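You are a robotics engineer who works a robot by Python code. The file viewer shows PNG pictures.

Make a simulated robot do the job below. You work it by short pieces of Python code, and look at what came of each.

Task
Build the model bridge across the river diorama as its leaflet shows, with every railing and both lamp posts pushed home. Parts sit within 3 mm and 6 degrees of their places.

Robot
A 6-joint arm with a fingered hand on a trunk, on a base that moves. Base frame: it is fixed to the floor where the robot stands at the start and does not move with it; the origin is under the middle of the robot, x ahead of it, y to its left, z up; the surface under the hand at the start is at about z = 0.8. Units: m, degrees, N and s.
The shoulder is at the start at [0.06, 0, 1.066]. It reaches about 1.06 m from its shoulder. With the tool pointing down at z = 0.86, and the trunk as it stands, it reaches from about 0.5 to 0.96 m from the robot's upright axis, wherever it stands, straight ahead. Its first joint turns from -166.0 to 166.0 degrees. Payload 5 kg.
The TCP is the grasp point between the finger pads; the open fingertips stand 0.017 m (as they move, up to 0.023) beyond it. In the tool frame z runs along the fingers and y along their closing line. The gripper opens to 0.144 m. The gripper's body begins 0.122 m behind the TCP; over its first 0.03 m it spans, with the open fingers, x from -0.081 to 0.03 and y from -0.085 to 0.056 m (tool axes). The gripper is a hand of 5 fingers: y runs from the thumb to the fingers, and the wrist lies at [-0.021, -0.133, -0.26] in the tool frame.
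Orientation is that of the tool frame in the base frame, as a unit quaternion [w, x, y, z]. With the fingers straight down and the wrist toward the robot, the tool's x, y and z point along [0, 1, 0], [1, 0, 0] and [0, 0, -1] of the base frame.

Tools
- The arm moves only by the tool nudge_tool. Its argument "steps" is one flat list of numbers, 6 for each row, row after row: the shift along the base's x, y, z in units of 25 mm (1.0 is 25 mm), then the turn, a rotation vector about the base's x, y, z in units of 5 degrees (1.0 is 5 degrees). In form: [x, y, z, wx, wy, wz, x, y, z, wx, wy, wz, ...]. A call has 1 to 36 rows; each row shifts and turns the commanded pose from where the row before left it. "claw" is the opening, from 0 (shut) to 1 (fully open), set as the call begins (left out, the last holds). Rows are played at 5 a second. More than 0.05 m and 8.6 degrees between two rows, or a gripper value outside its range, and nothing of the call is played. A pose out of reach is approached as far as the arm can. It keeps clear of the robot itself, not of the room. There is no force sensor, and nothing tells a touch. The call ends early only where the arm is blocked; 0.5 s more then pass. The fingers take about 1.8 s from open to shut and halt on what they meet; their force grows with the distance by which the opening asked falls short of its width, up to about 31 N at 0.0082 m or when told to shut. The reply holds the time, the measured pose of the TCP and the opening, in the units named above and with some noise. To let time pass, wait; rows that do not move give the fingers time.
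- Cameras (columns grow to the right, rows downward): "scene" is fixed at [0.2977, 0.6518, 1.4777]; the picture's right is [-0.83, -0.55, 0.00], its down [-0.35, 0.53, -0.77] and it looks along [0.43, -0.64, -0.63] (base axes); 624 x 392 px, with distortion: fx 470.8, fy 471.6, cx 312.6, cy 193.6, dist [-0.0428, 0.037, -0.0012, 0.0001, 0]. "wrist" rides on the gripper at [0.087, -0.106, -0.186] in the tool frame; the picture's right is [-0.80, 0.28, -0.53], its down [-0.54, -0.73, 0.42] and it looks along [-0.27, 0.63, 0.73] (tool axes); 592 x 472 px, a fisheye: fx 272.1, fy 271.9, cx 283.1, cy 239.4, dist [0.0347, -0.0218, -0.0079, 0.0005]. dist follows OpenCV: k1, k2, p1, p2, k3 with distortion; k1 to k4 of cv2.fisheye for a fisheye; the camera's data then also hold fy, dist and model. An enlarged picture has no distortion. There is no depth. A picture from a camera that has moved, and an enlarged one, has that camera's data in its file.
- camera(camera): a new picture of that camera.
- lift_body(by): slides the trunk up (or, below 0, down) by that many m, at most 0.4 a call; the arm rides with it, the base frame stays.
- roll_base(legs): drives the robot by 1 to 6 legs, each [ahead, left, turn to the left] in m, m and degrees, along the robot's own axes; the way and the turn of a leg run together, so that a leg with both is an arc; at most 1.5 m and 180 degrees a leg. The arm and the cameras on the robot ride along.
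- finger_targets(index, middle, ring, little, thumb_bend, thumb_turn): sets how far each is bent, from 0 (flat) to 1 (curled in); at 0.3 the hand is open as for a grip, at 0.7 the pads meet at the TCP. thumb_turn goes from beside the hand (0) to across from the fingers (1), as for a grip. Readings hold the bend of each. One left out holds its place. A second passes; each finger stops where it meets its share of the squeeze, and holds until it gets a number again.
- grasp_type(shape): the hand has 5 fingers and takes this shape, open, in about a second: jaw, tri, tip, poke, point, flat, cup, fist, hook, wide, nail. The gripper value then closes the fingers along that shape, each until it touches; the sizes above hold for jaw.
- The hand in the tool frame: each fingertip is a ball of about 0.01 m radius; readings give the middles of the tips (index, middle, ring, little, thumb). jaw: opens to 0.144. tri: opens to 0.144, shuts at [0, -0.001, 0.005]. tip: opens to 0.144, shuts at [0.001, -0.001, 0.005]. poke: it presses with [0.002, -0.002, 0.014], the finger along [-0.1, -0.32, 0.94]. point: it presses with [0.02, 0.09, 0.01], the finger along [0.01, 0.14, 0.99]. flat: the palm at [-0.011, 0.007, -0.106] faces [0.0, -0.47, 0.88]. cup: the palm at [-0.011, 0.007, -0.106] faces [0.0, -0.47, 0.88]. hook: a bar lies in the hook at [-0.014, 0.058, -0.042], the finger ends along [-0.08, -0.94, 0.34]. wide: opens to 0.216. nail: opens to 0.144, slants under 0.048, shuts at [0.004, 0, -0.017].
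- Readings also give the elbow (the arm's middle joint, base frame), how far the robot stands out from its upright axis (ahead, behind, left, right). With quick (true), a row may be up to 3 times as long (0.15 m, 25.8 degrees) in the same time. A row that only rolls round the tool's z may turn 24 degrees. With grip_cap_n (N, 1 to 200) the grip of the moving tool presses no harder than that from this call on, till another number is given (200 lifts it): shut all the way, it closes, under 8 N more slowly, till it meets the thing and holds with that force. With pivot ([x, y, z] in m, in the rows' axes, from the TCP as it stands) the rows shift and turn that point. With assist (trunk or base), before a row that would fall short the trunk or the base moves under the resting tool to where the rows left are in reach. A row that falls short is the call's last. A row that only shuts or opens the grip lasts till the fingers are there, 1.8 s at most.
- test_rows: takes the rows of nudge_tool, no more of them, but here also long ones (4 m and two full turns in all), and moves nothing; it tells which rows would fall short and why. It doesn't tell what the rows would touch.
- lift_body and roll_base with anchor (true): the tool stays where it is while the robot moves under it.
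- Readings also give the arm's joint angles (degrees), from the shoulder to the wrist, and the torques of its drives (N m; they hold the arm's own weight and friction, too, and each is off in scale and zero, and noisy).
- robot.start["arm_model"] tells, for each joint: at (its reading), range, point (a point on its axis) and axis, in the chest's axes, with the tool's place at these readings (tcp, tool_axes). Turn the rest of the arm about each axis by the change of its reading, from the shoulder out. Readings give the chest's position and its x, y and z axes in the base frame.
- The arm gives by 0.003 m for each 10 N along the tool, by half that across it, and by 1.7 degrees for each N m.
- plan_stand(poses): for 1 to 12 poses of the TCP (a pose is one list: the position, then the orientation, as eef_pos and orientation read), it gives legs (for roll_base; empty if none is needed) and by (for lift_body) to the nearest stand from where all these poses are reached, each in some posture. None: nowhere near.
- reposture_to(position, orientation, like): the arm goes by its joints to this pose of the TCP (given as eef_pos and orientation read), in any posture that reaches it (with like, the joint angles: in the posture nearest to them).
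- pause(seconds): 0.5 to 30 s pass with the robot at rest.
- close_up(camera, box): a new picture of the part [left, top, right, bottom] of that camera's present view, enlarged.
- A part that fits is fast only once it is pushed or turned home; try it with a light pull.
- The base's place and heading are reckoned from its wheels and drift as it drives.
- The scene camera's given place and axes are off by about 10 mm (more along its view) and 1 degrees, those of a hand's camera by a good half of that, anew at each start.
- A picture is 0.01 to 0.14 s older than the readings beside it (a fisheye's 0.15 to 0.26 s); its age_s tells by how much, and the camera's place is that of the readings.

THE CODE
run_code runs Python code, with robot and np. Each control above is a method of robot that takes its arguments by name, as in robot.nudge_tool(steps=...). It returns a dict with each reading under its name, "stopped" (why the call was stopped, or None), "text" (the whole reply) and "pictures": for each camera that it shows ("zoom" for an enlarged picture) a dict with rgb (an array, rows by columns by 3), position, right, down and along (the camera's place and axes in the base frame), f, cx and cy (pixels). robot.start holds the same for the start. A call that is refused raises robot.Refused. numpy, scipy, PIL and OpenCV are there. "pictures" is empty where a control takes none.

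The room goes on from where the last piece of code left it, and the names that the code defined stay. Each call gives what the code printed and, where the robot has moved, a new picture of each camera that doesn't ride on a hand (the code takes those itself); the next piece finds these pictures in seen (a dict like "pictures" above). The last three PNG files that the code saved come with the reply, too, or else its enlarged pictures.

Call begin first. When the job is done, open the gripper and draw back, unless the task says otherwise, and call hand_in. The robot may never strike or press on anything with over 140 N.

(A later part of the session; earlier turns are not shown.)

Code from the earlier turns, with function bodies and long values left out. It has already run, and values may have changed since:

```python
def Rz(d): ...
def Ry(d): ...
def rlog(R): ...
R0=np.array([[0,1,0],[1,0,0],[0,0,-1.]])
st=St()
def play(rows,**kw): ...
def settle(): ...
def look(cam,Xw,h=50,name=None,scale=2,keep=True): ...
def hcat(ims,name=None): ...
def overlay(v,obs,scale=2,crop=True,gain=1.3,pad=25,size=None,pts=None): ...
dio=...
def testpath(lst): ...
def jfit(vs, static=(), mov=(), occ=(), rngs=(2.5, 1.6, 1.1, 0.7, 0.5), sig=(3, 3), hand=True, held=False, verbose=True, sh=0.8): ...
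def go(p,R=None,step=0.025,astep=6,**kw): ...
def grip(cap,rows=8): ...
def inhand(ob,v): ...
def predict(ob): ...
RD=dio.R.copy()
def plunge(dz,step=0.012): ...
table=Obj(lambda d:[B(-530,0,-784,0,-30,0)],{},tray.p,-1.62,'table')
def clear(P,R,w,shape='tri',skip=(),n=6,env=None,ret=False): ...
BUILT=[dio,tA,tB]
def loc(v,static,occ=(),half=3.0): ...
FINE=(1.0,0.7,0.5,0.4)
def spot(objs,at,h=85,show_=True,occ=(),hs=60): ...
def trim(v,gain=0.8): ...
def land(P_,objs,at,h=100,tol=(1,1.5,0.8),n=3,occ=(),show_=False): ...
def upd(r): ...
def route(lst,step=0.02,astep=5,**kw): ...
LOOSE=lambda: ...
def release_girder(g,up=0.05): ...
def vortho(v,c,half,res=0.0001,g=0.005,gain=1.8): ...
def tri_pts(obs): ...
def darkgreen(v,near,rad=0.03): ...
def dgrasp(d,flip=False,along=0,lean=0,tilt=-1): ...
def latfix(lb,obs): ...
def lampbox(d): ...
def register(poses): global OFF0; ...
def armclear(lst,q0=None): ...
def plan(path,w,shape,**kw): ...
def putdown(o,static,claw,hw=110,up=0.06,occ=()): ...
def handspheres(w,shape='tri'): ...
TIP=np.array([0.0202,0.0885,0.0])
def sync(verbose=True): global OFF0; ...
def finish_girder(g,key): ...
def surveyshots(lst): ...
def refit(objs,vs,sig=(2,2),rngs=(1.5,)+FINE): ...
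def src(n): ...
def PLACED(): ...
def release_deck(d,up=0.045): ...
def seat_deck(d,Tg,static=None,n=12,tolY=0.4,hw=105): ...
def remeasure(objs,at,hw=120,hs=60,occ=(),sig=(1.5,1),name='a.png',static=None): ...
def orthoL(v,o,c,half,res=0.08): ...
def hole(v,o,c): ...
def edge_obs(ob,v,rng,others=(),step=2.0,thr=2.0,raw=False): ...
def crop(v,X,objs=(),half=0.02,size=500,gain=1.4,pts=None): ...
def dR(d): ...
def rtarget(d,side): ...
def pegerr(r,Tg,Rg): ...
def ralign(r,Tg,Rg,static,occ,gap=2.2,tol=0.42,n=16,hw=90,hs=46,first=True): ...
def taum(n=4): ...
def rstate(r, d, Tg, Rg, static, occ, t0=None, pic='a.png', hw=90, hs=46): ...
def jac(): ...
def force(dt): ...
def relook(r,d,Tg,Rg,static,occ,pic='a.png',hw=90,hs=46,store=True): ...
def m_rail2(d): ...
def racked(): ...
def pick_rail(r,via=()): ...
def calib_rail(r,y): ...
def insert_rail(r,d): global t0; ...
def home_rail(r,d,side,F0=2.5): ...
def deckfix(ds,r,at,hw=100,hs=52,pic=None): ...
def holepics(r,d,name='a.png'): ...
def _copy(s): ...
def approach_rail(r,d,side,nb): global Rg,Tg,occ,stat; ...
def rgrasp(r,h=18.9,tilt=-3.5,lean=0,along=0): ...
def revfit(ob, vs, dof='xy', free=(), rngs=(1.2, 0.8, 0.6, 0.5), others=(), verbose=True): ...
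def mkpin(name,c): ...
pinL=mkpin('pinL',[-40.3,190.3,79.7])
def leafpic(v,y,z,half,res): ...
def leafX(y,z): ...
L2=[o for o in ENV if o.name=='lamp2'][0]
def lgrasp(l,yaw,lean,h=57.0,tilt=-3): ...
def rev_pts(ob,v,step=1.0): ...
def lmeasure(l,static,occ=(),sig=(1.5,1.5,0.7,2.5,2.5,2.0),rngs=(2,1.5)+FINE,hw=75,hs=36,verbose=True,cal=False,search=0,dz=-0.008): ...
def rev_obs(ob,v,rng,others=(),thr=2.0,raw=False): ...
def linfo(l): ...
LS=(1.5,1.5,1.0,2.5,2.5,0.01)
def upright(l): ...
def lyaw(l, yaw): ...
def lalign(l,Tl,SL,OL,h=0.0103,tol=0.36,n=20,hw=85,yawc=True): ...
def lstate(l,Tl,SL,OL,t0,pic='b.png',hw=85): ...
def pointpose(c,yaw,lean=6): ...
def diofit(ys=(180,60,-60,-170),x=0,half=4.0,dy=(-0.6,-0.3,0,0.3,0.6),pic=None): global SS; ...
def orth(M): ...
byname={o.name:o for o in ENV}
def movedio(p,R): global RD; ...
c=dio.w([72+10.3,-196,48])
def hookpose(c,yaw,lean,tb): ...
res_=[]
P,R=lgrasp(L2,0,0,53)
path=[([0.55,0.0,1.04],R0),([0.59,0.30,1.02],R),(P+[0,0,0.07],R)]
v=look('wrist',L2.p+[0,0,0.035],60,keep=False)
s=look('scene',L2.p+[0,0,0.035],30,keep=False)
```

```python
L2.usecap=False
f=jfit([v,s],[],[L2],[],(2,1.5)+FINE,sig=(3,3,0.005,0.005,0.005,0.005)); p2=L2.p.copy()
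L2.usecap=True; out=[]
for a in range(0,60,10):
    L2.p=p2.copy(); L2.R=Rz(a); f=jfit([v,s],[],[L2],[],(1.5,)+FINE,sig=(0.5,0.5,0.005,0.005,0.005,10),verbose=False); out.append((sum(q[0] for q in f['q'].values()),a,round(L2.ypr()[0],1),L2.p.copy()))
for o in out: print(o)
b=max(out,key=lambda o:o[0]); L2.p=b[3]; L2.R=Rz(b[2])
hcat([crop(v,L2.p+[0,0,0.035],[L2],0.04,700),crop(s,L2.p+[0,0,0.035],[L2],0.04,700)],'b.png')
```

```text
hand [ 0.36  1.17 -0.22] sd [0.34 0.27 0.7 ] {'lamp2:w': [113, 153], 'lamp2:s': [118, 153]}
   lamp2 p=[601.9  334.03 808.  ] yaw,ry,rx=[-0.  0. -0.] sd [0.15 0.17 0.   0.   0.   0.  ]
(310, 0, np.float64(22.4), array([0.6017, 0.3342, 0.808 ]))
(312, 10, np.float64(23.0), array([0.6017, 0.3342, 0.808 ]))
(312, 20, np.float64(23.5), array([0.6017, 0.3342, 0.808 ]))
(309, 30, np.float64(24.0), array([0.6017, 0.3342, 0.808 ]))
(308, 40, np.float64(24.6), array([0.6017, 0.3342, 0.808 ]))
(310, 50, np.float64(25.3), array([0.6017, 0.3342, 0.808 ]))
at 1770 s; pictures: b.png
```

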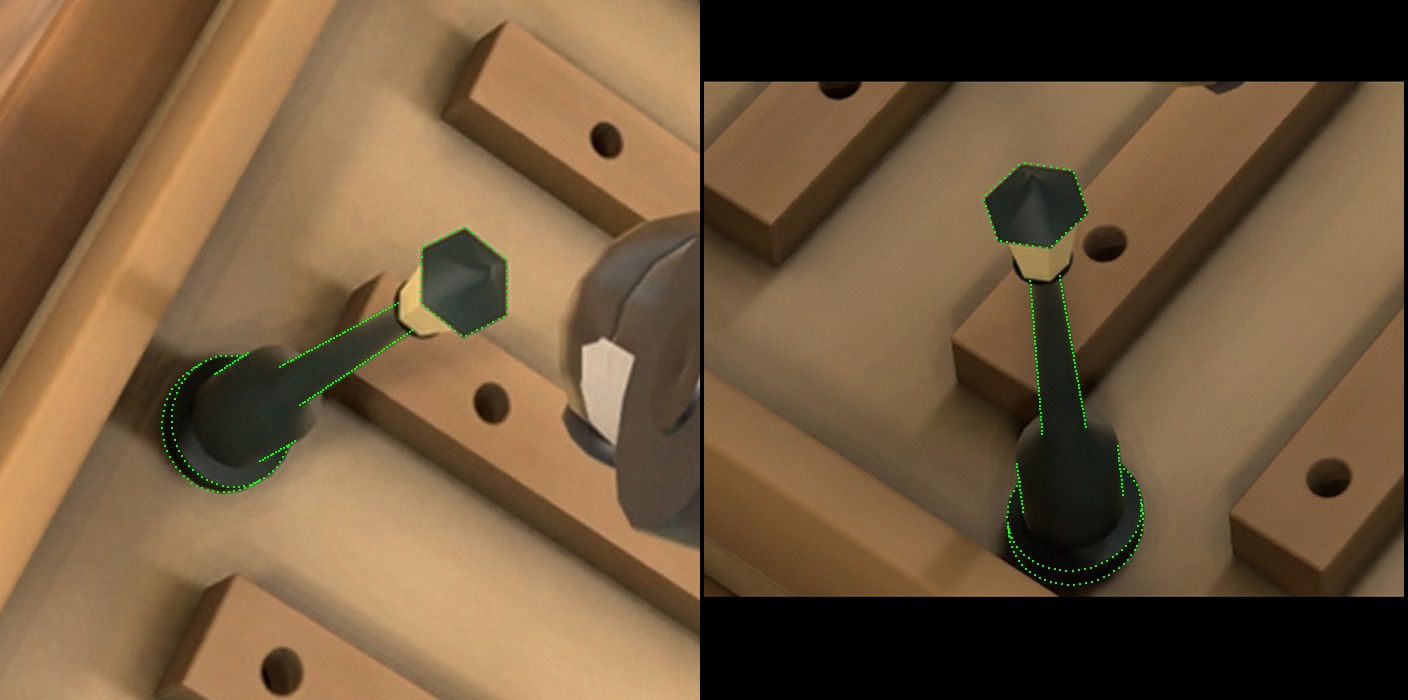

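```python
L2.R=Rz(23.7)
for lean in (0,10,-10):
  for yg in (-6.3,):
    P,R=lgrasp(L2,yg,lean,53)
    for yp in (31.6,-28.4):
        Q=Rz(yp-yg); Rp=Q@R; Pp=pinL.p+Q@(P-L2.p)
        path=[(P,R),([P[0],P[1],1.03],R),([Pp[0],Pp[1],1.03],Rp),(Pp,Rp)]
        print(lean,yg,yp,clear(Pp,Rp,0.004,'tip',skip=[L2,table],n=2),armclear(path)[0][2],armclear(path)[-1][2],testpath(path)[:22])
```

```text
0 -6.3 31.6 [(26.7, 'thumb', 'r6'), (32.4, 'nailI', 'diox')] [-39, 25, 108, -70, 37, 85] [14, 6, 120, 42, 41, -95] every row is in reach

0 -6.3 -28.4 [(19.1, 'nailI', 'r6'), (32.5, 'nailI', 'diox')] [-39, 25, 108, -70, 37, 85] [-6, 1, 126, -60, 32, 68] every row is in reach

10 -6.3 31.6 [(26.4, 'thumb', 'r6'), (32.1, 'nailI', 'diox')] [-35, 22, 114, -76, 23, 102] [18, 12, 114, 40, 53, -97] every row is in reach

10 -6.3 -28.4 [(20.0, 'nailI', 'r6'), (32.1, 'nailI', 'diox')] [-35, 22, 114, -76, 23, 102] [-1, -2, 131, -50, 18, 68] every row is in reach

-10 -6.3 31.6 [(26.9, 'thumb', 'r6'), (31.9, 'nailI', 'diox')] [-43, 29, 101, -70, 50, 74] [9, 2, 126, 45, 27, -93] every row is in reach

-10 -6.3 -28.4 [(18.0, 'nailI', 'r6'), (32.1, 'nailI', 'diox')] [-43, 29, 101, -70, 50, 74] [-12, 5, 121, -67, 46, 65] every row is in reach
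at 1770 s; pictures: scene
```

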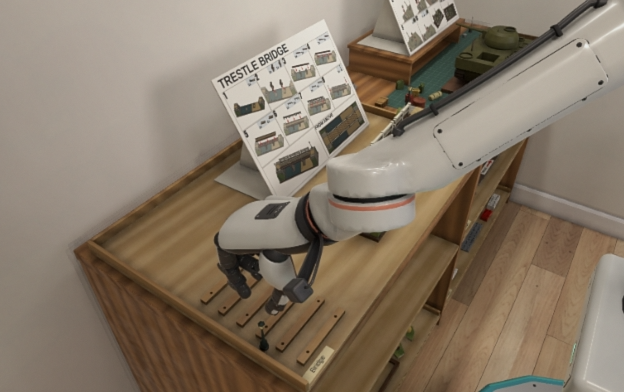

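```python
P,R=lgrasp(L2,-6.3,0,53.5)
go(P+[0,0,0.045],R,step=0.01); play([[0]*6]*3,claw=0.16); settle()
v=spot([L2],L2.p+[0,0,0.035],60,False); trim(v)
go(P+[0,0,0.022],R,step=0.008); settle()
v=spot([L2],L2.p+[0,0,0.035],60,False); trim(v)
v=land(P,[L2],L2.p+[0,0,0.035],h=70,tol=(0.7,0.7,0.8),show_=True)
print(st.w, st.tips[[0,4]], np.round((v['RT'].T@(L2.w([0,0,53.5])-v['P']))*1000,2))
```

```text
landed [ 0.08 -0.05 -1.42] read [ 0.2  0.3 -1.4] sd [0.3  0.24 0.57] {'lamp2:w': [137, 183]}
landed [ 0.58 -0.7  -1.77] read [ 0.1 -0.3 -0.1] sd [0.35 0.28 0.59] {'lamp2:w': [127, 169]}
landed [-1.18  1.08  1.21] read [-0.9  1.1  0.5] sd [0.31 0.26 0.49] {'lamp2:w': [135, 160]}
landed [-0.56  0.68  0.81] read [-1.   0.5  0.6] sd [0.32 0.26 0.5 ] {'lamp2:w': [133, 157]}
landed [-0.02  0.54  0.79] read [-0.5  0.3  0.6] sd [0.32 0.26 0.5 ] {'lamp2:w': [133, 157]}
0.0235 [[-0.0001  0.0217  0.0056]
 [-0.0001 -0.0229  0.0047]] [ 0.07 -1.12  5.77]
at 1779 s; pictures: scene, a.png
```

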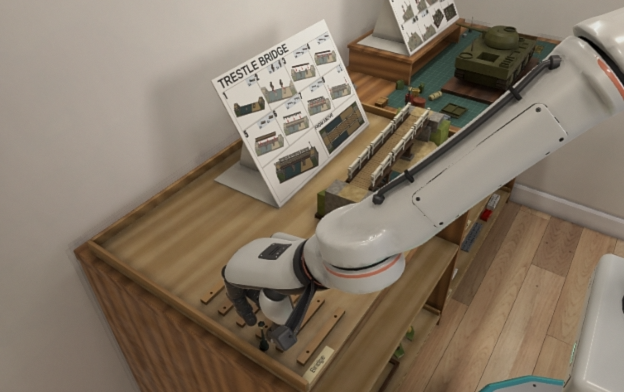

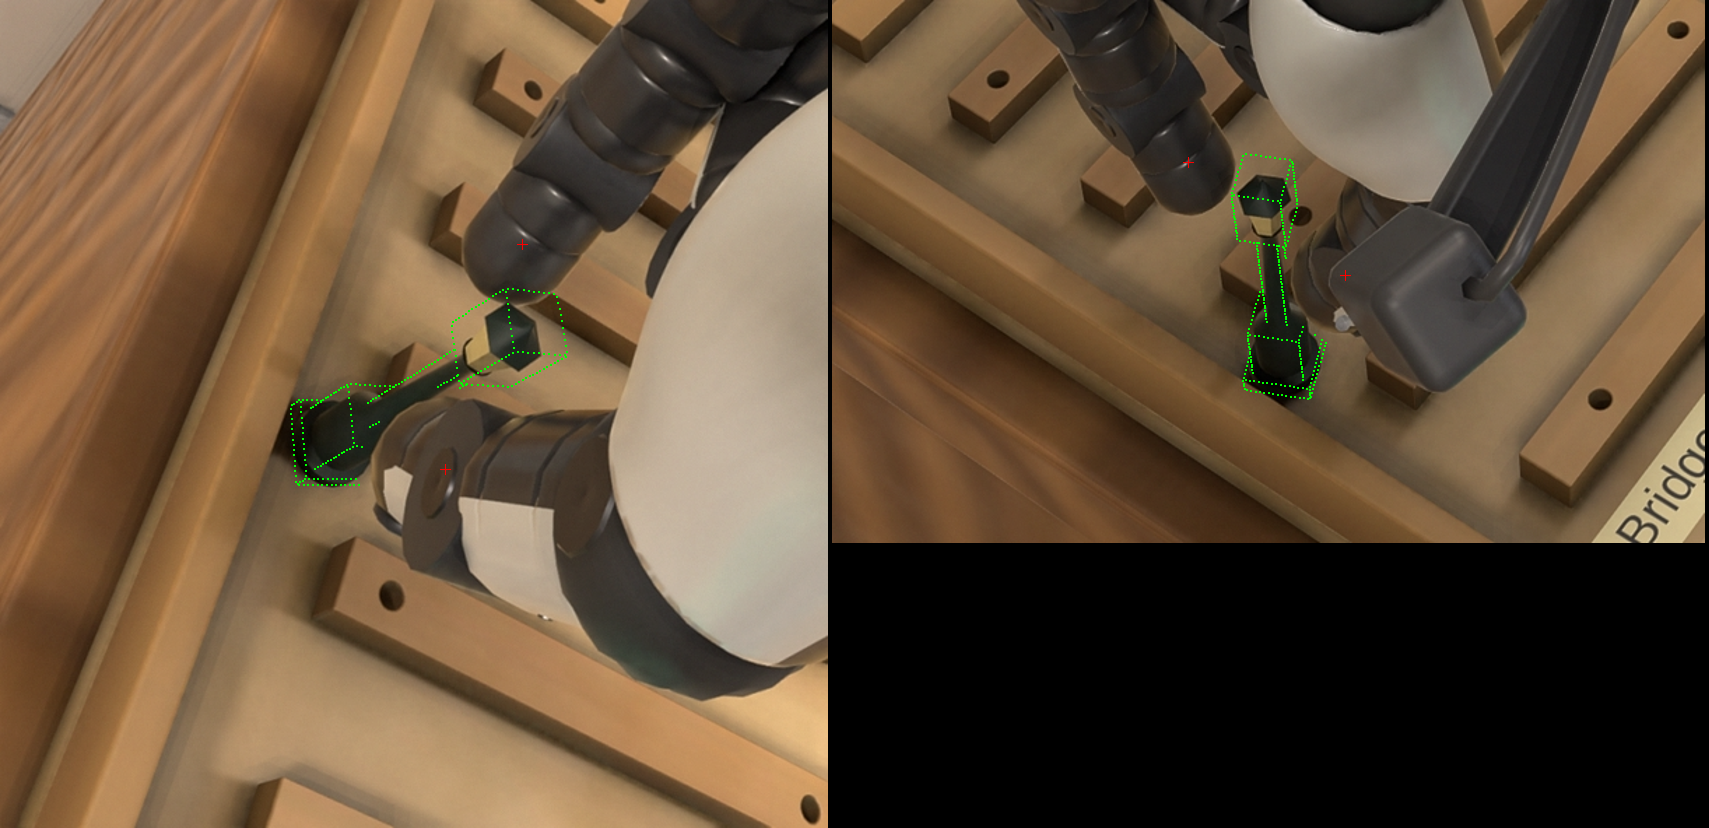

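```python
inhand(L2,v); grip(5,rows=12)
def lfree(l,sig=LS,pic='b.png',rngs=(4,3,2,1.5)+FINE):
    predict(l); c=l.w([0,0,30]); v=look('wrist',c,70,keep=False); s=look('scene',c,36,keep=False); l.p=v['eef']+v['eR']@l.hp; l.R=v['eR']@l.hR
    f=jfit([v,s],[],[l],[],rngs,sig=sig,held=True,verbose=False); inhand(l,v); linfo(l); print(np.round(l.p*1000,1),np.round(l.ypr(),1),f['q'] if f else None)
    if pic: hcat([crop(w,c,[l],0.045,700) for w in (v,s)],pic)
    return v,s
lfree(L2);
```

```text
width 0.0011 tips [[0.0017, 0.0082, 0.0059], [-0.0123, -0.004, -0.0814], [-0.0009, -0.014, 0.0038]]
lantern in tool [-0.3  -1.07  2.12] foot [ 1.67 -6.37 58.83] tilt [ 0.71 -1.35] w 0.0011 [[0.0017, 0.0082, 0.0059], [-0.0009, -0.014, 0.0038]]
[601.4 334.4 806.5] [23.7  0.1  1.5] {'lamp2:w': [74, 118], 'lamp2:s': [83, 125]}
at 1783 s; pictures: scene, b.png
```

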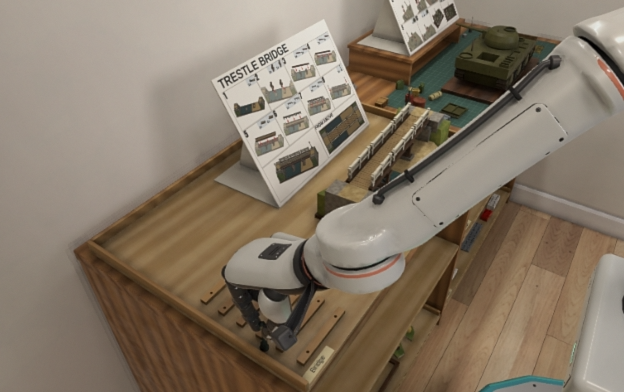

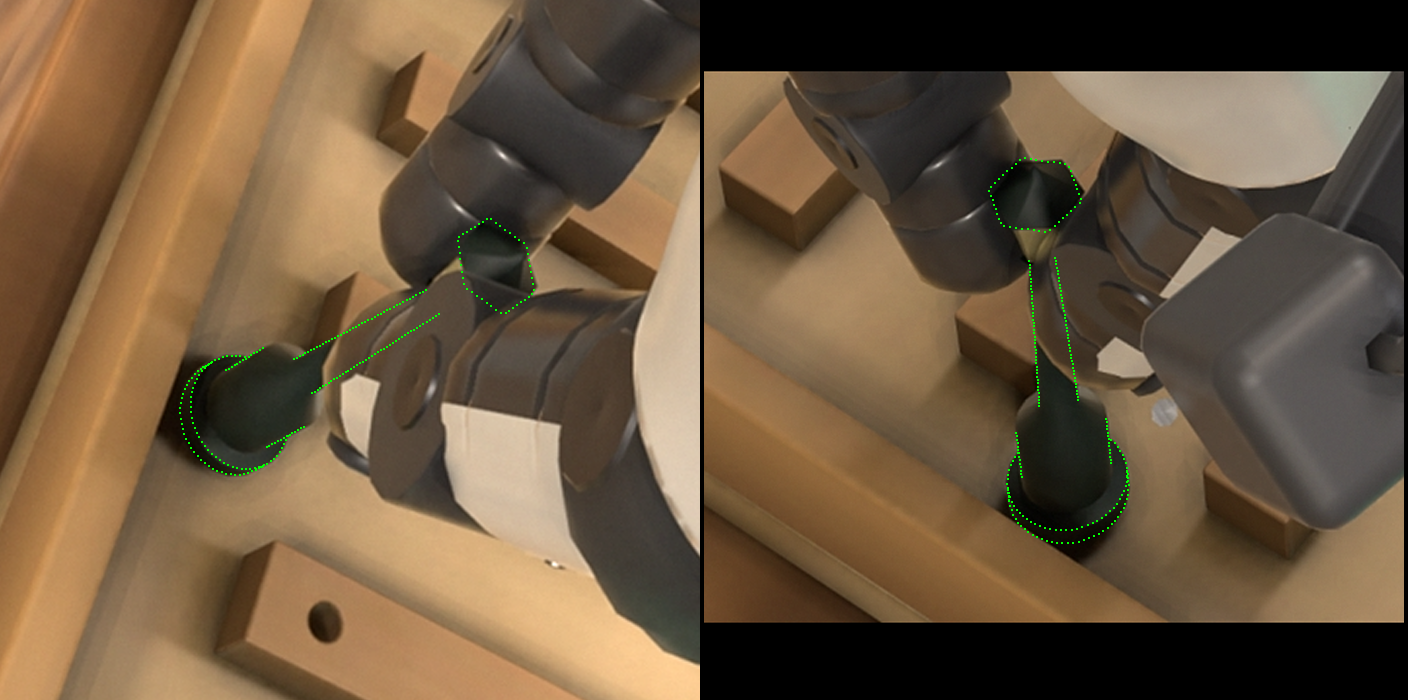

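```python
go(st.tp+[0,0,0.012],step=0.003); go(st.tp+[0,-0.002,0.03],step=0.006); settle()
lfree(L2,pic=None); upd(robot.pause(seconds=5)); lfree(L2,pic=None); upd(robot.pause(seconds=5)); lfree(L2);
```

```text
lantern in tool [-0.16 -1.3   1.86] foot [ 2.08 -6.43 58.59] tilt [ 0.59 -1.58] w 0.0012 [[0.0017, 0.0082, 0.0059], [-0.0009, -0.014, 0.0038]]
[601.1 333.6 849.9] [23.6 -0.1  1.7] {'lamp2:w': [86, 127], 'lamp2:s': [102, 132]}
lantern in tool [-0.07 -1.42  1.63] foot [ 2.16 -6.52 58.36] tilt [ 0.55 -1.56] w 0.0012 [[0.0017, 0.0082, 0.0059], [-0.0009, -0.014, 0.0038]]
[600.9 333.7 850.2] [23.6 -0.1  1.7] {'lamp2:w': [82, 126], 'lamp2:s': [100, 131]}
lantern in tool [ 0.02 -1.55  1.41] foot [ 2.25 -6.64 58.14] tilt [ 0.54 -1.56] w 0.0012 [[0.0017, 0.0082, 0.0059], [-0.0009, -0.014, 0.0038]]
[600.8 333.8 850.4] [23.6 -0.1  1.6] {'lamp2:w': [81, 127], 'lamp2:s': [102, 134]}
at 1797 s; pictures: scene, b.png
```

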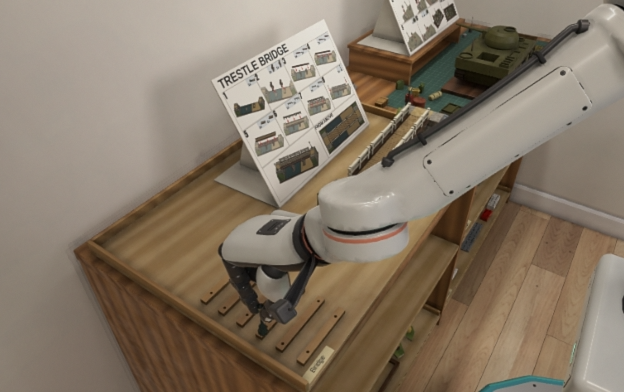

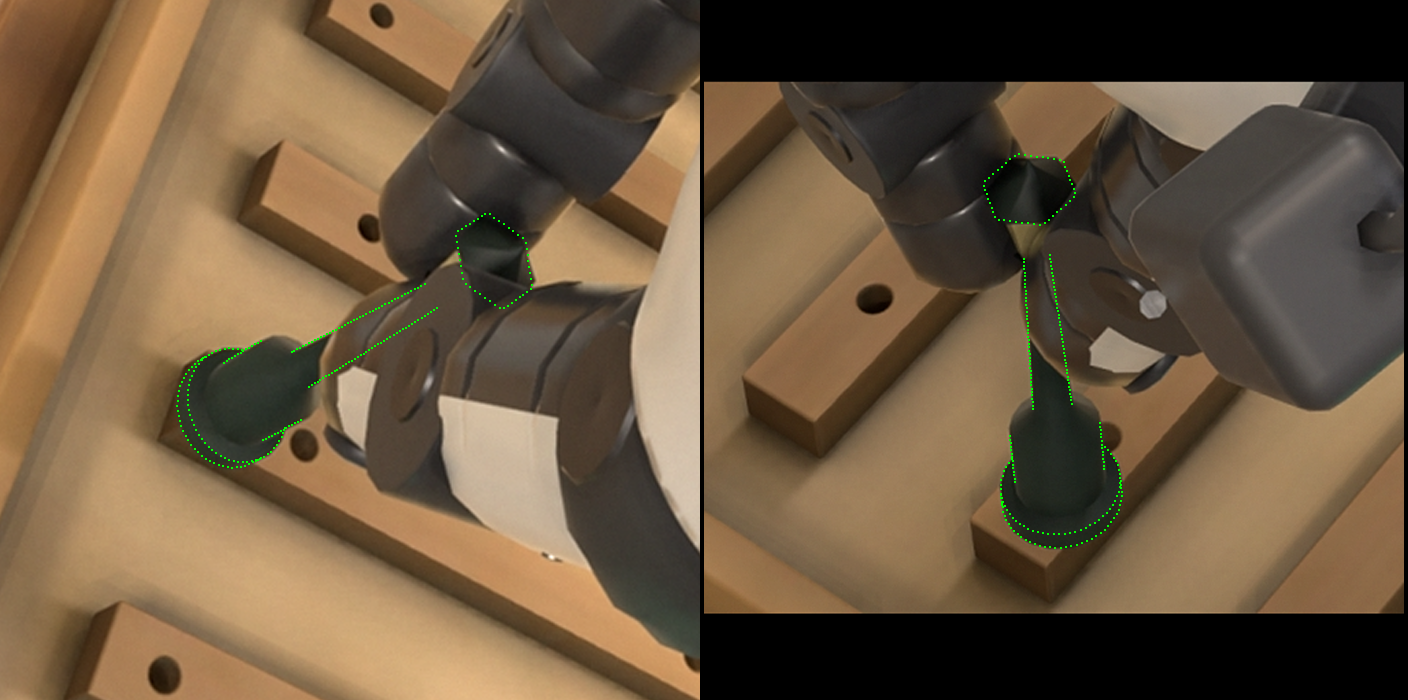

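```python
Q=upright(L2); y=np.degrees(rlog(Q@L2.R@RD.T))[2]; print(y)
Rp=Rz(60-y)@Q@st.tR
Pp=pinL.p+[0,0,0.035]-Rp@L2.hp
path=[([st.tp[0],st.tp[1]-0.01,1.0],st.tR),([0.62,0.15,1.01],Rz((60-y)/2)@st.tR),([Pp[0],Pp[1],1.01],Rp),(Pp,Rp)]
print(Pp)
if plan(path,0.004,'tip',held=L2): print(route(path,step=0.012,astep=2.0))
settle(); lfree(L2);
```

```text
22.025718497670205
[ 0.5916 -0.0006  0.9812]
hand [(37.8, 'held', 'tray'), (118.5, 'held', 'tray'), (36.9, 'held', 'r6'), (21.1, 'held', 'r6')]
arm [((463, 'leaflet'), 0.0, [-38, 13, 103, -55, 48, 59]), ((375, 'leaflet'), 0.0, [-12, 2, 115, -6, 26, -8]), ((374, 'leaflet'), 0.0, [13, 1, 117, 33, 46, -87]), ((368, 'leaflet'), 0.0, [13, 3, 119, 38, 42, -91])]
every row is in reach
True
lantern in tool [ 0.42 -1.    1.15] foot [ 2.07 -6.66 57.85] tilt [0.2  0.82] w 0.0 [[0.0017, 0.0094, 0.0064], [0.0011, -0.0136, 0.0032]]
[591.9  -1.1 924.1] [61.3  0.8 -0.2] {'lamp2:w': [84, 115], 'lamp2:s': [136, 169]}
at 1808 s; pictures: scene, b.png
```

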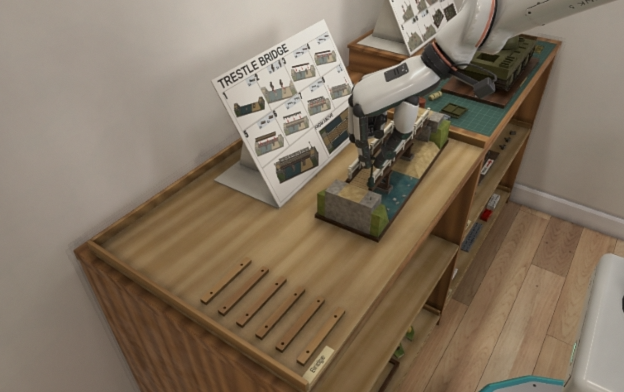

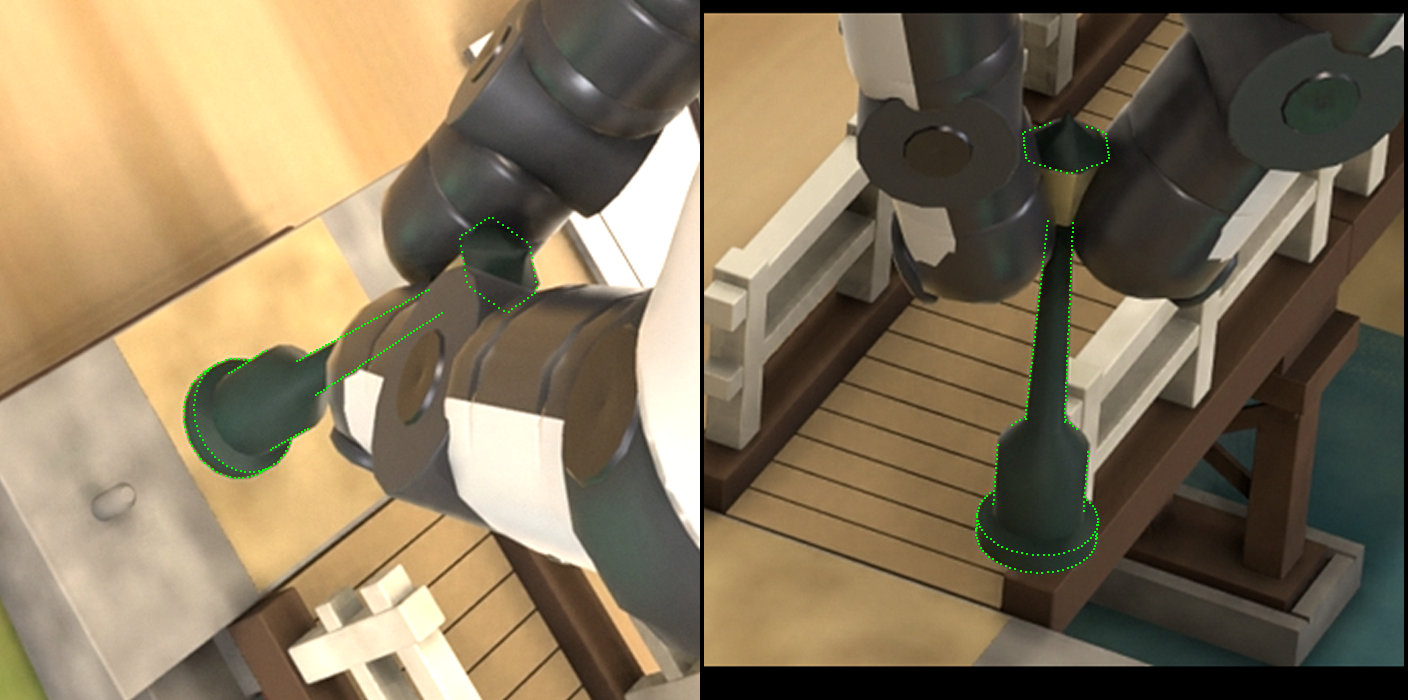

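```python
d2,r1,r6=byname['d2'],byname['r1'],byname['r6']
SL=[dio,d2,r1,r6]; OL=[byname[n] for n in ('d1','r2','r5')]
s=look('scene',pinL.p+[0.02,-0.01,0.0],45,keep=False); v=look('wrist',pinL.p+[0.01,-0.01,0.01],85,keep=False)
loc([v],SL,OL+[L2]); f=jfit([v],SL,occ=OL+[L2],rngs=FINE)
for o in (d2,r1,r6):
    t=o.copy(); jfit([v,s],[],[t],[q for q in BUILT if q is not o]+[L2],(1.5,)+FINE,sig=(1,1,0.5,0.5,0.5,0.5),hand=False,verbose=False); print(o.name,np.round((t.p-o.p)*1000,2),np.round(np.array(t.ypr())-o.ypr(),2))
pp=pinL.p.copy(); revfit(pinL,[v,s]); print((pinL.p-pp)*1000, pinL.revs)
hcat([crop(w,pinL.p+[0,0,0.004],[pinL],0.012,600) for w in (v,s)],'a.png')
hcat([overlay(v,SL,crop=False,scale=1.4),overlay(s,SL,crop=False,scale=1.4)],'b.png')
```

```text
hand [ 0.2   0.5  -0.51] sd [0.17 0.09 0.2 ] {'dio:w': [202, 231], 'd2:w': [164, 213], 'r1:w': [9, 27], 'r6:w': [468, 589]}
d2 [-0.16  0.18  0.07] [0.19 0.31 0.09]
r1 [ 0.19  0.43 -0.09] [0.15 0.09 0.18]
r6 [ 0.08 -0.06 -0.18] [0.48 0.37 0.13]
pinL [589.18  -1.72 887.7 ] dio [-39.92 190.04  79.7 ] [[1.92, 0.0], [1.92, 6.8], [1.3, 8.0]] [(49, 78), (56, 78)]
[ 0.4395 -0.2474  0.    ] [(0, 0, [(np.float64(1.92), np.float64(0.0)), (np.float64(1.92), np.float64(6.8)), (np.float64(1.3), np.float64(8.0))], [0, 2])]
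at 1808 s; pictures: a.png, b.png
```

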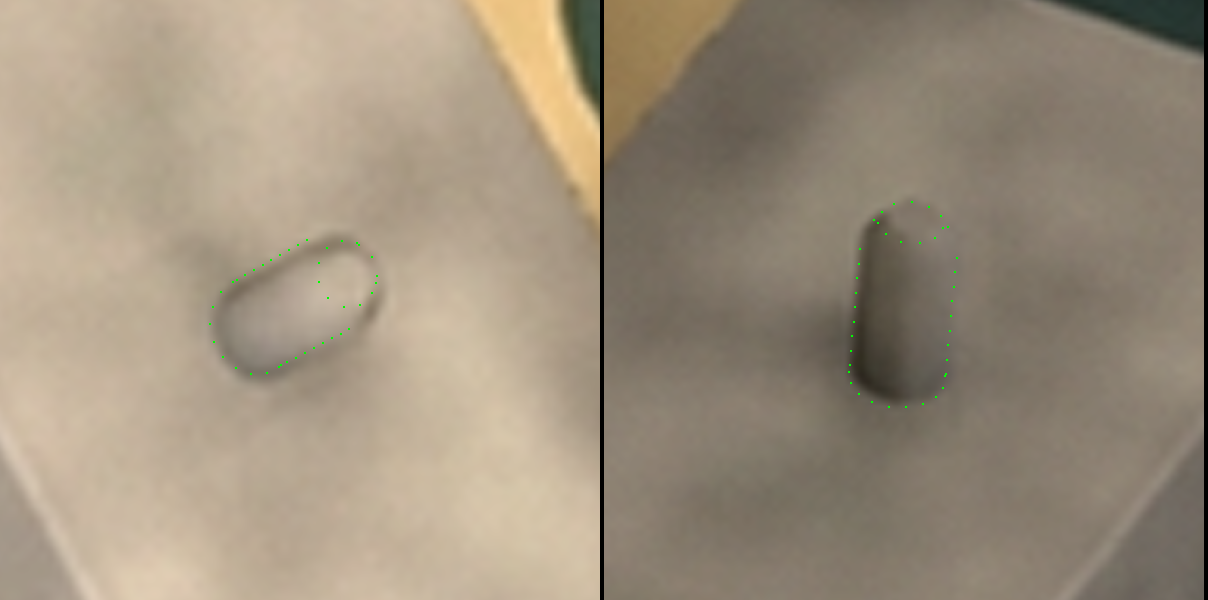

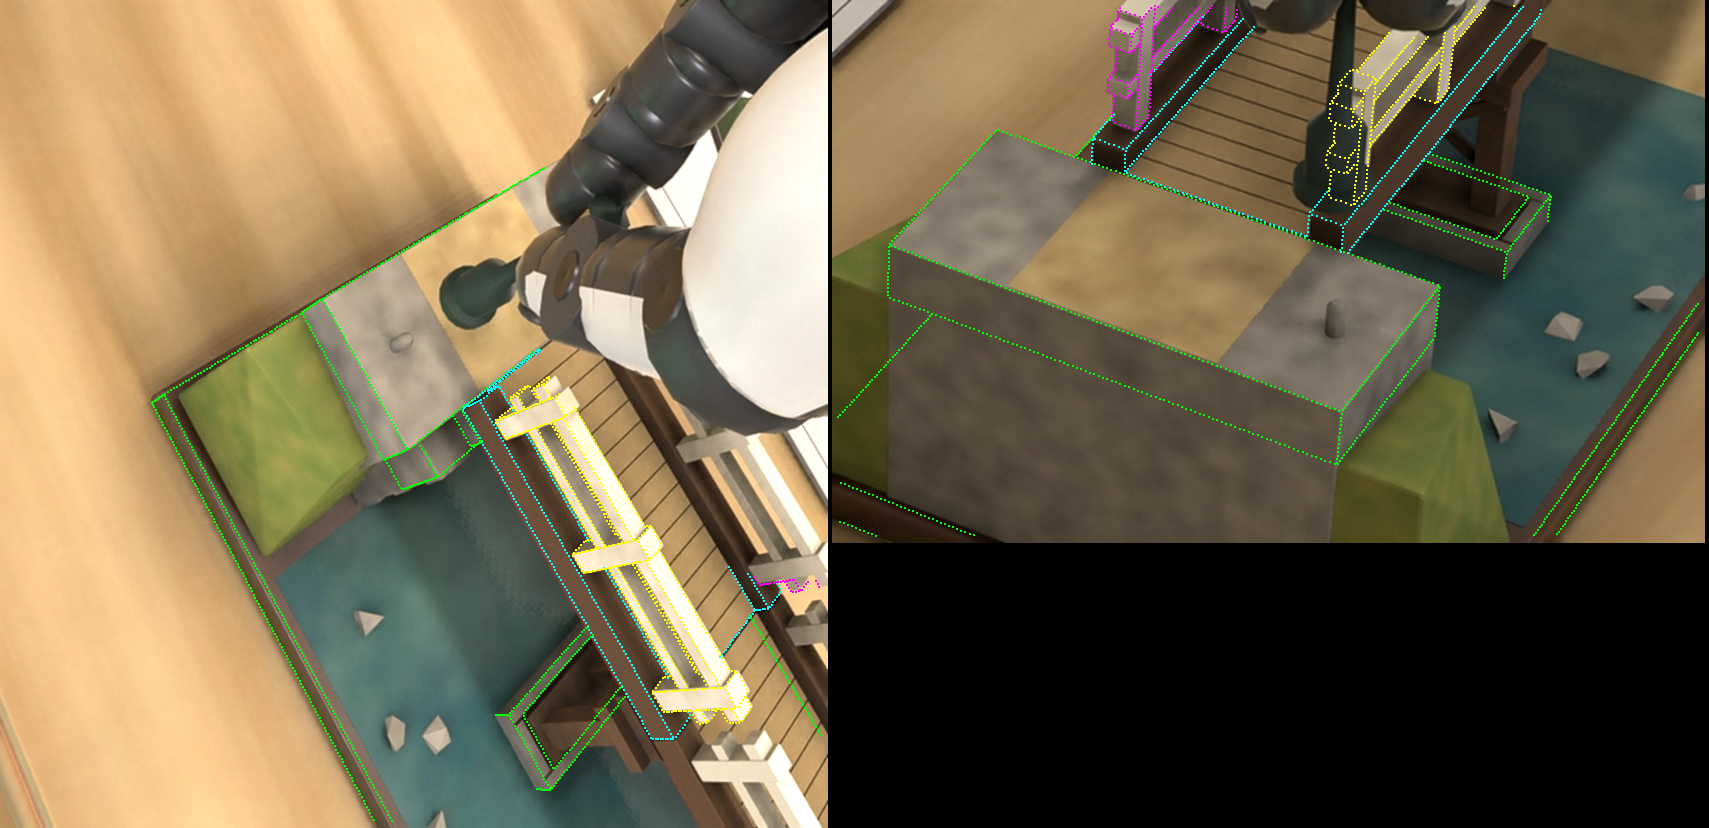

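```python
Tl=pinL.p.copy()
lmeasure(L2,SL,OL,sig=(1.5,1.5,1.5,2,2,4),hw=85,hs=40,dz=-0.02); linfo(L2)
ok=lalign(L2,Tl,SL,OL); print(ok, L2.ypr())
hcat([crop(w,Tl+[0,0,0.018],[L2,pinL],0.028,650) for w in st.vs],'b.png')
```

```text
hand [ 0.18  0.52 -0.38] sd [0.17 0.09 0.2 ] {'dio:w': [160, 173], 'd2:w': [156, 198], 'r1:w': [16, 34], 'r6:w': [468, 571], 'lamp2:w': [82, 117], 'lamp2:s': [139, 171]}
   lamp2 p=[591.66  -0.44 924.69] yaw,ry,rx=[61.73  0.92 -0.3 ] sd [0.18 0.14 0.23 0.25 0.18 3.54]
lantern in tool [ 0.89 -1.22  0.21] foot [ 2.4  -7.01 56.89] tilt [0.17 0.95] w 0.0 [[0.0017, 0.0094, 0.0064], [0.0011, -0.0136, 0.0032]]
0 err [3.06 3.09 1.01] tilt [-0.47 -1.22] hp [ 3.1 -5.9 56.6] [[260, 299], [83, 116], [139, 169]]
1 err [ 0.33  0.26 -0.37] tilt [-0.01 -0.43] hp [ 3.2 -5.9 56.6] [[228, 258], [86, 118], [138, 170]]
2 err [ 0.19 -0.61  0.26] tilt [ 0.02 -0.42] hp [ 3.2 -6.  56.4] [[240, 267], [93, 125], [132, 167]]
3 err [ 0.68 -0.13 -0.64] tilt [-0.12 -0.43] hp [ 3.2 -5.9 56.5] [[225, 241], [82, 115], [135, 166]]
4 err [-0.11 -0.12 -0.48] tilt [-0.02 -0.37] hp [ 3.2 -6.1 56.3] [[231, 257], [84, 116], [127, 166]]
True [62.1615 -0.3405  0.1536]
at 1815 s; pictures: scene, b.png
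```

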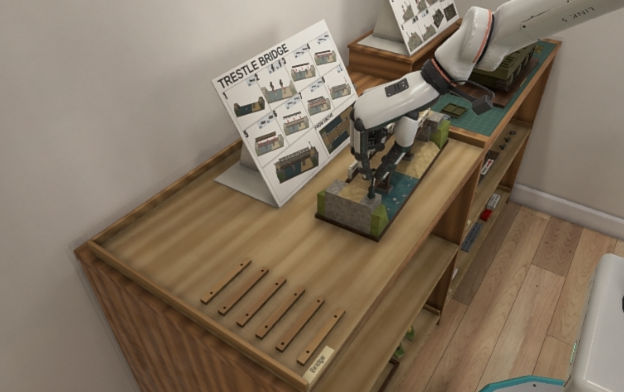

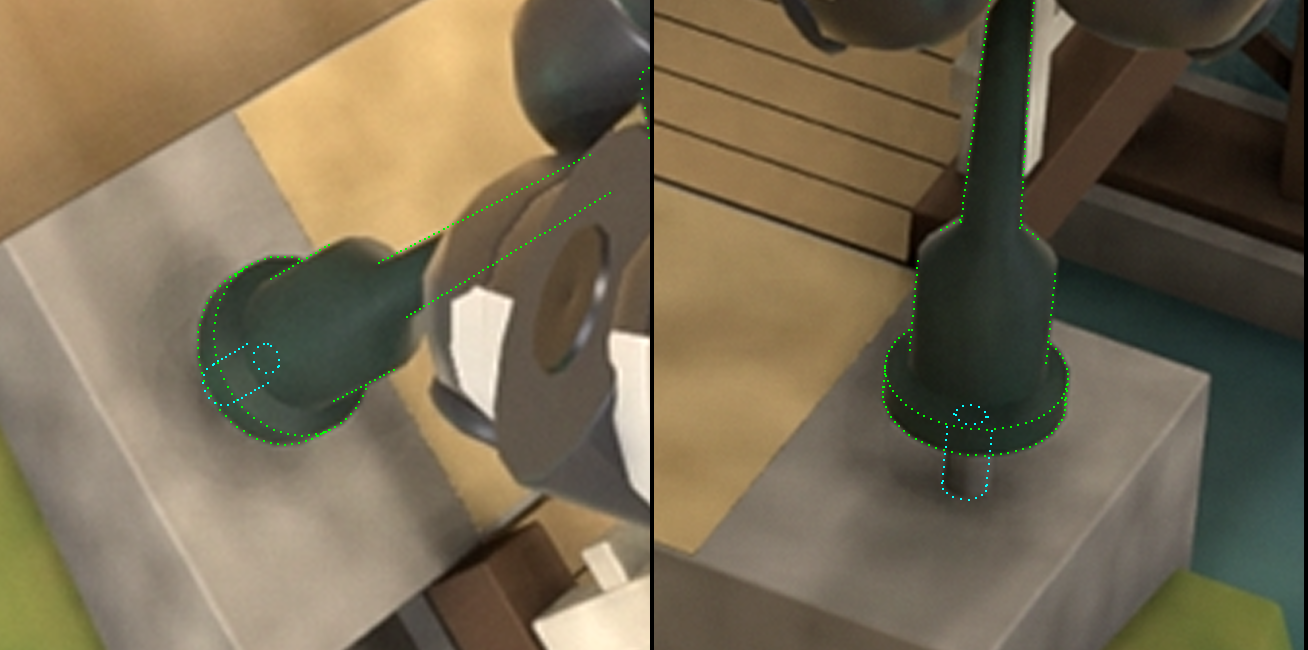

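```python
t0=taum(3); h=(L2.p-Tl)[2]; plunge(h-0.0042); F=lstate(L2,Tl,SL,OL,t0)
```

```text
foot [ 0.36 -0.28  4.62] tilt [ 0.11 -0.33] hp [ 3.3 -6.3 55.9] F [-0.6 -0.   0.5] [[83, 116], [127, 166]]
at 1818 s; pictures: scene, b.png
```

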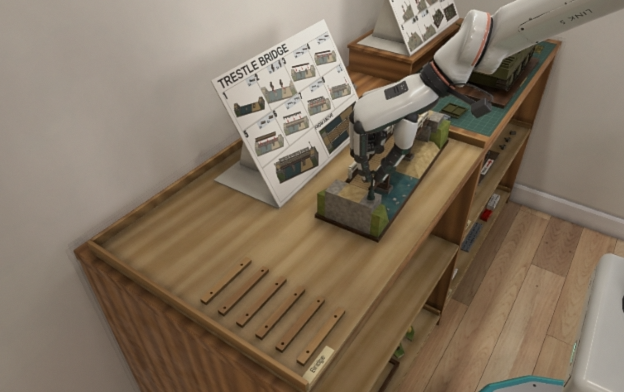

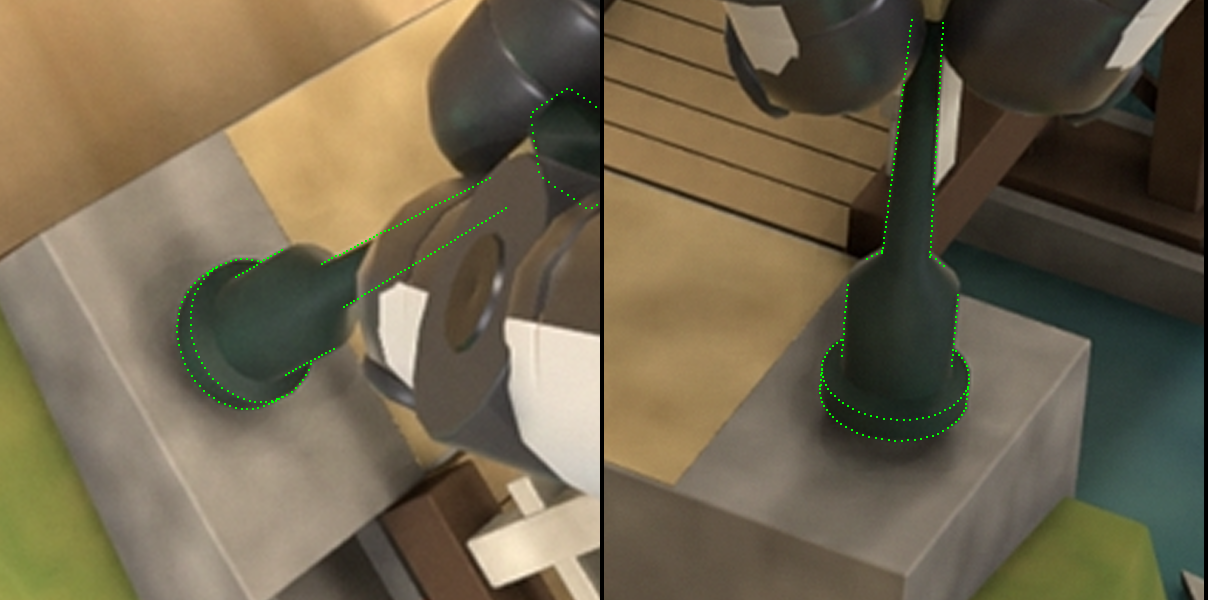

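```python
plunge(0.0036,step=0.002); F=lstate(L2,Tl,SL,OL,t0,pic=None)
plunge(0.0015,step=0.002); F=lstate(L2,Tl,SL,OL,t0,pic=None)
plunge(0.0015,step=0.002); F=lstate(L2,Tl,SL,OL,t0)
```

```text
foot [-0.35 -0.11  0.97] tilt [-0.07 -0.37] hp [ 3.1 -5.8 56.4] F [-0.6 -0.   0.4] [[81, 112], [133, 164]]
foot [-0.25 -0.64  0.03] tilt [-0.1  -0.46] hp [ 3.2 -5.9 56.1] F [-0.7 -0.2  0.4] [[83, 119], [133, 164]]
foot [-0.07 -0.24  0.28] tilt [-0.38  0.27] hp [ 2.3 -5.4 56. ] F [-1.6 -0.5 -1.9] [[86, 120], [135, 166]]
at 1823 s; pictures: scene, b.png
```

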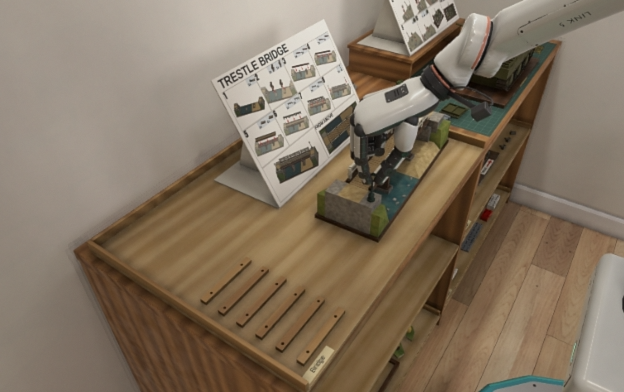

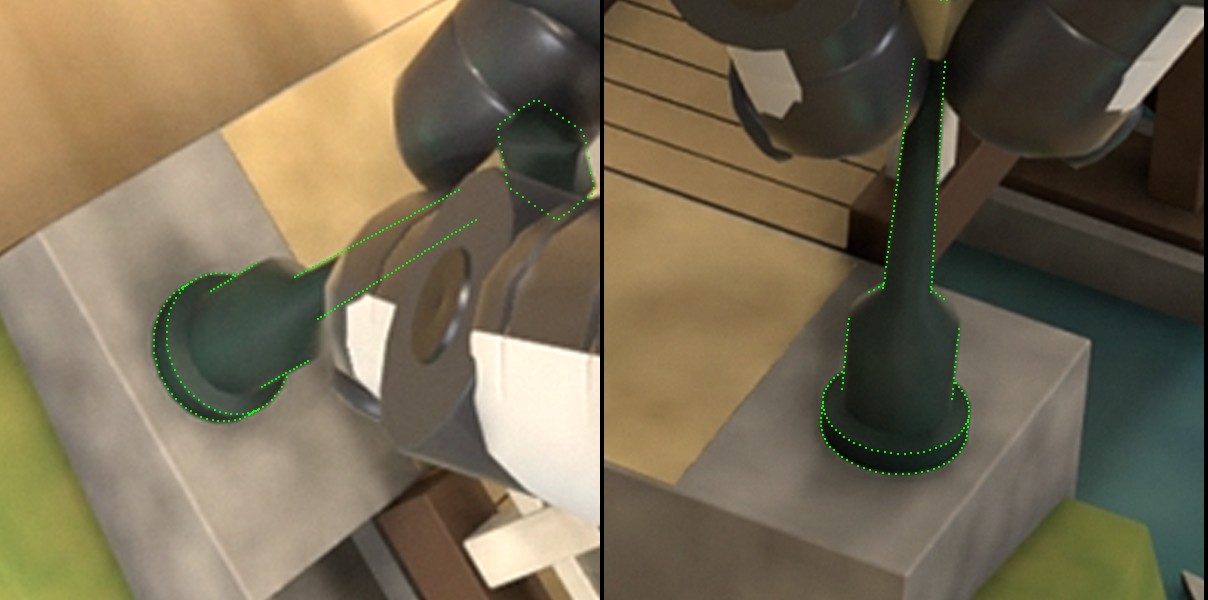

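```python
plunge(0.001,step=0.002); F=lstate(L2,Tl,SL,OL,t0,pic=None)
go(st.tp+[0,0,0.0012],step=0.002)
play([[0]*6]*4,claw=0.06); play([[0]*6]*5,claw=0.22); settle(); print(st.w)
go(st.tp+[0,0,0.012],step=0.004); go(st.tp+[0,0,0.04],step=0.01); settle()
def lstat(l,Tl,SL,OL,pic='b.png',hw=85,hs=40):
    c=Tl+[0,0,0.03]; v=look('wrist',c,hw,keep=False); s=look('scene',c,hs,keep=False); loc([v],SL,OL+[l])
    f=jfit([v,s],SL,[l],OL,(2,1.5)+FINE,sig=(1.5,1.5,1.5,3,3,15),verbose=False)
    print('foot',np.round((l.p-Tl)*1000,2),'tilt',np.round(np.degrees(l.R[:2,2]),2),'yaw rel',round((np.degrees(rlog(l.R@RD.T))[2]+30)%60-30,1),np.round(f['sd'][6:],2),list(f['q'].values())[-2:])
    if pic: hcat([crop(w,c,[l],0.045,700) for w in (v,s)],pic)
    return v,s
lstat(L2,Tl,SL,OL);
```

```text
foot [-0.08 -0.24  0.28] tilt [-0.33  0.24] hp [ 2.5 -5.5 55.7] F [-1.6 -1.  -2.6] [[87, 118], [134, 165]]
0.0307
foot [-0.01 -0.26  0.11] tilt [-0.12  0.11] yaw rel 11.6 [0.07 0.09 0.12 0.14 0.12 2.67] [[177, 198], [183, 205]]
at 1832 s; pictures: scene, b.png
```

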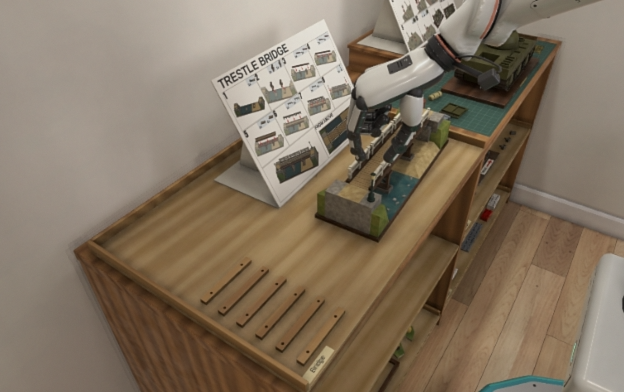

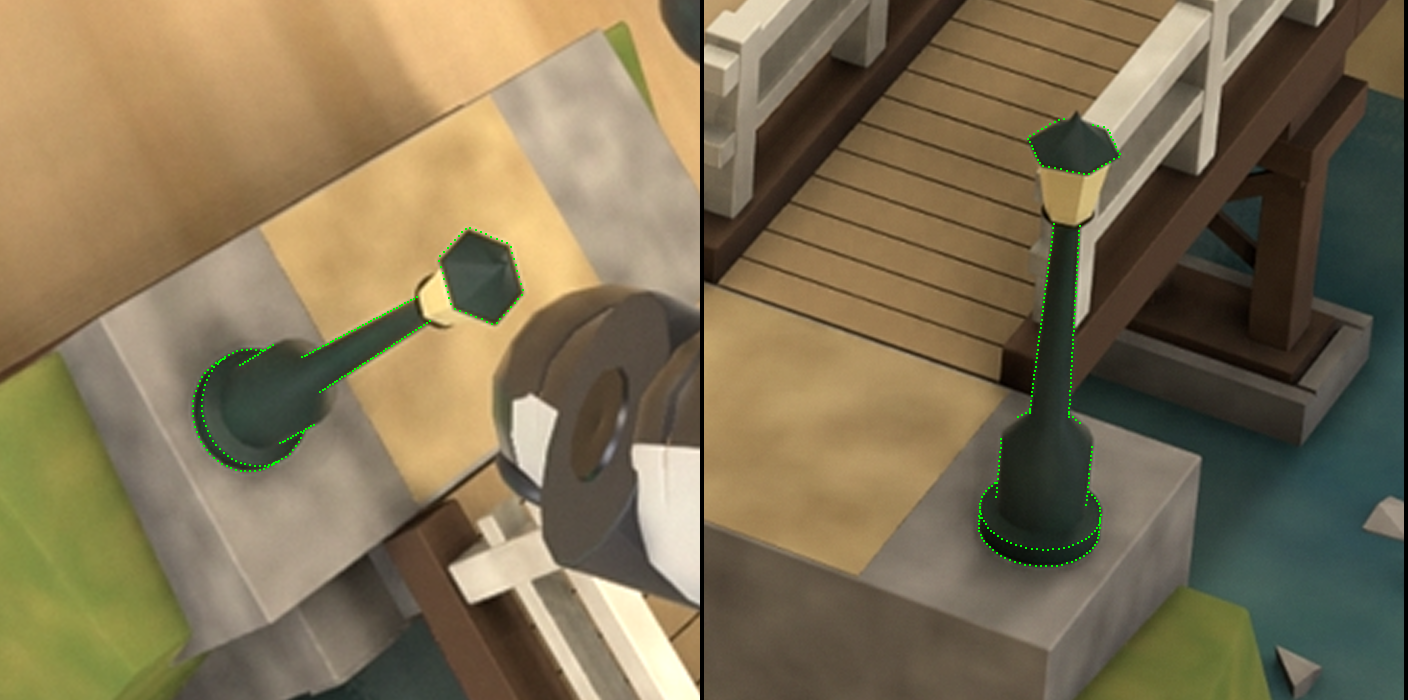

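```python
if L2 not in BUILT: BUILT.append(L2)
ya=dio.ypr()[0]+11.6+30
P,R=lgrasp(L2,ya,0,63.0)
print(clear(P,R,0.024,'tip',skip=[L2],n=2), testpath([(P+[0,0,0.03],R),(P,R)])[:30])
go(P+[0,0,0.025],R,step=0.008,astep=3); play([[0]*6]*3,claw=0.16); settle()
v=spot(SL+[L2],L2.p+[0,0,0.03],85,False,occ=OL); trim(v)
v=land(P,SL+[L2],L2.p+[0,0,0.03],h=85,tol=(0.6,0.6,0.8),occ=OL,show_=True,n=5)
print(st.w, st.tips[[0,4]], np.round((v['RT'].T@(L2.w([0,0,62.4])-v['P']))*1000,2))
```

```text
[(32.1, 'thumb', 'r6'), (45.7, 'nailT', 'diox')] every row is in reach
fingerti
landed [0.21 0.9  0.05] read [0.3 0.4 0.2] sd [0.14 0.07 0.18] {'dio:w': [179, 194], 'd2:w': [131, 196], 'r1:w': [54, 116], 'r6:w': [392, 462], 'lamp2:w': [144, 165]}
landed [-0.77 -0.52 -0.12] read [-1.2 -0.4  0.2] sd [0.16 0.07 0.21] {'dio:w': [129, 150], 'd2:w': [120, 133], 'r1:w': [27, 76], 'r6:w': [148, 166], 'lamp2:w': [136, 166]}
landed [-0.23 -0.28 -0.68] read [-0.6 -0.2 -0.5] sd [0.16 0.06 0.2 ] {'dio:w': [138, 153], 'd2:w': [130, 140], 'r1:w': [32, 82], 'r6:w': [173, 187], 'lamp2:w': [140, 165]}
0.0229 [[ 0.0009  0.0213  0.0064]
 [ 0.     -0.0218  0.0043]] [ 0.8  -0.79  4.91]
at 1839 s; pictures: scene, a.png
```

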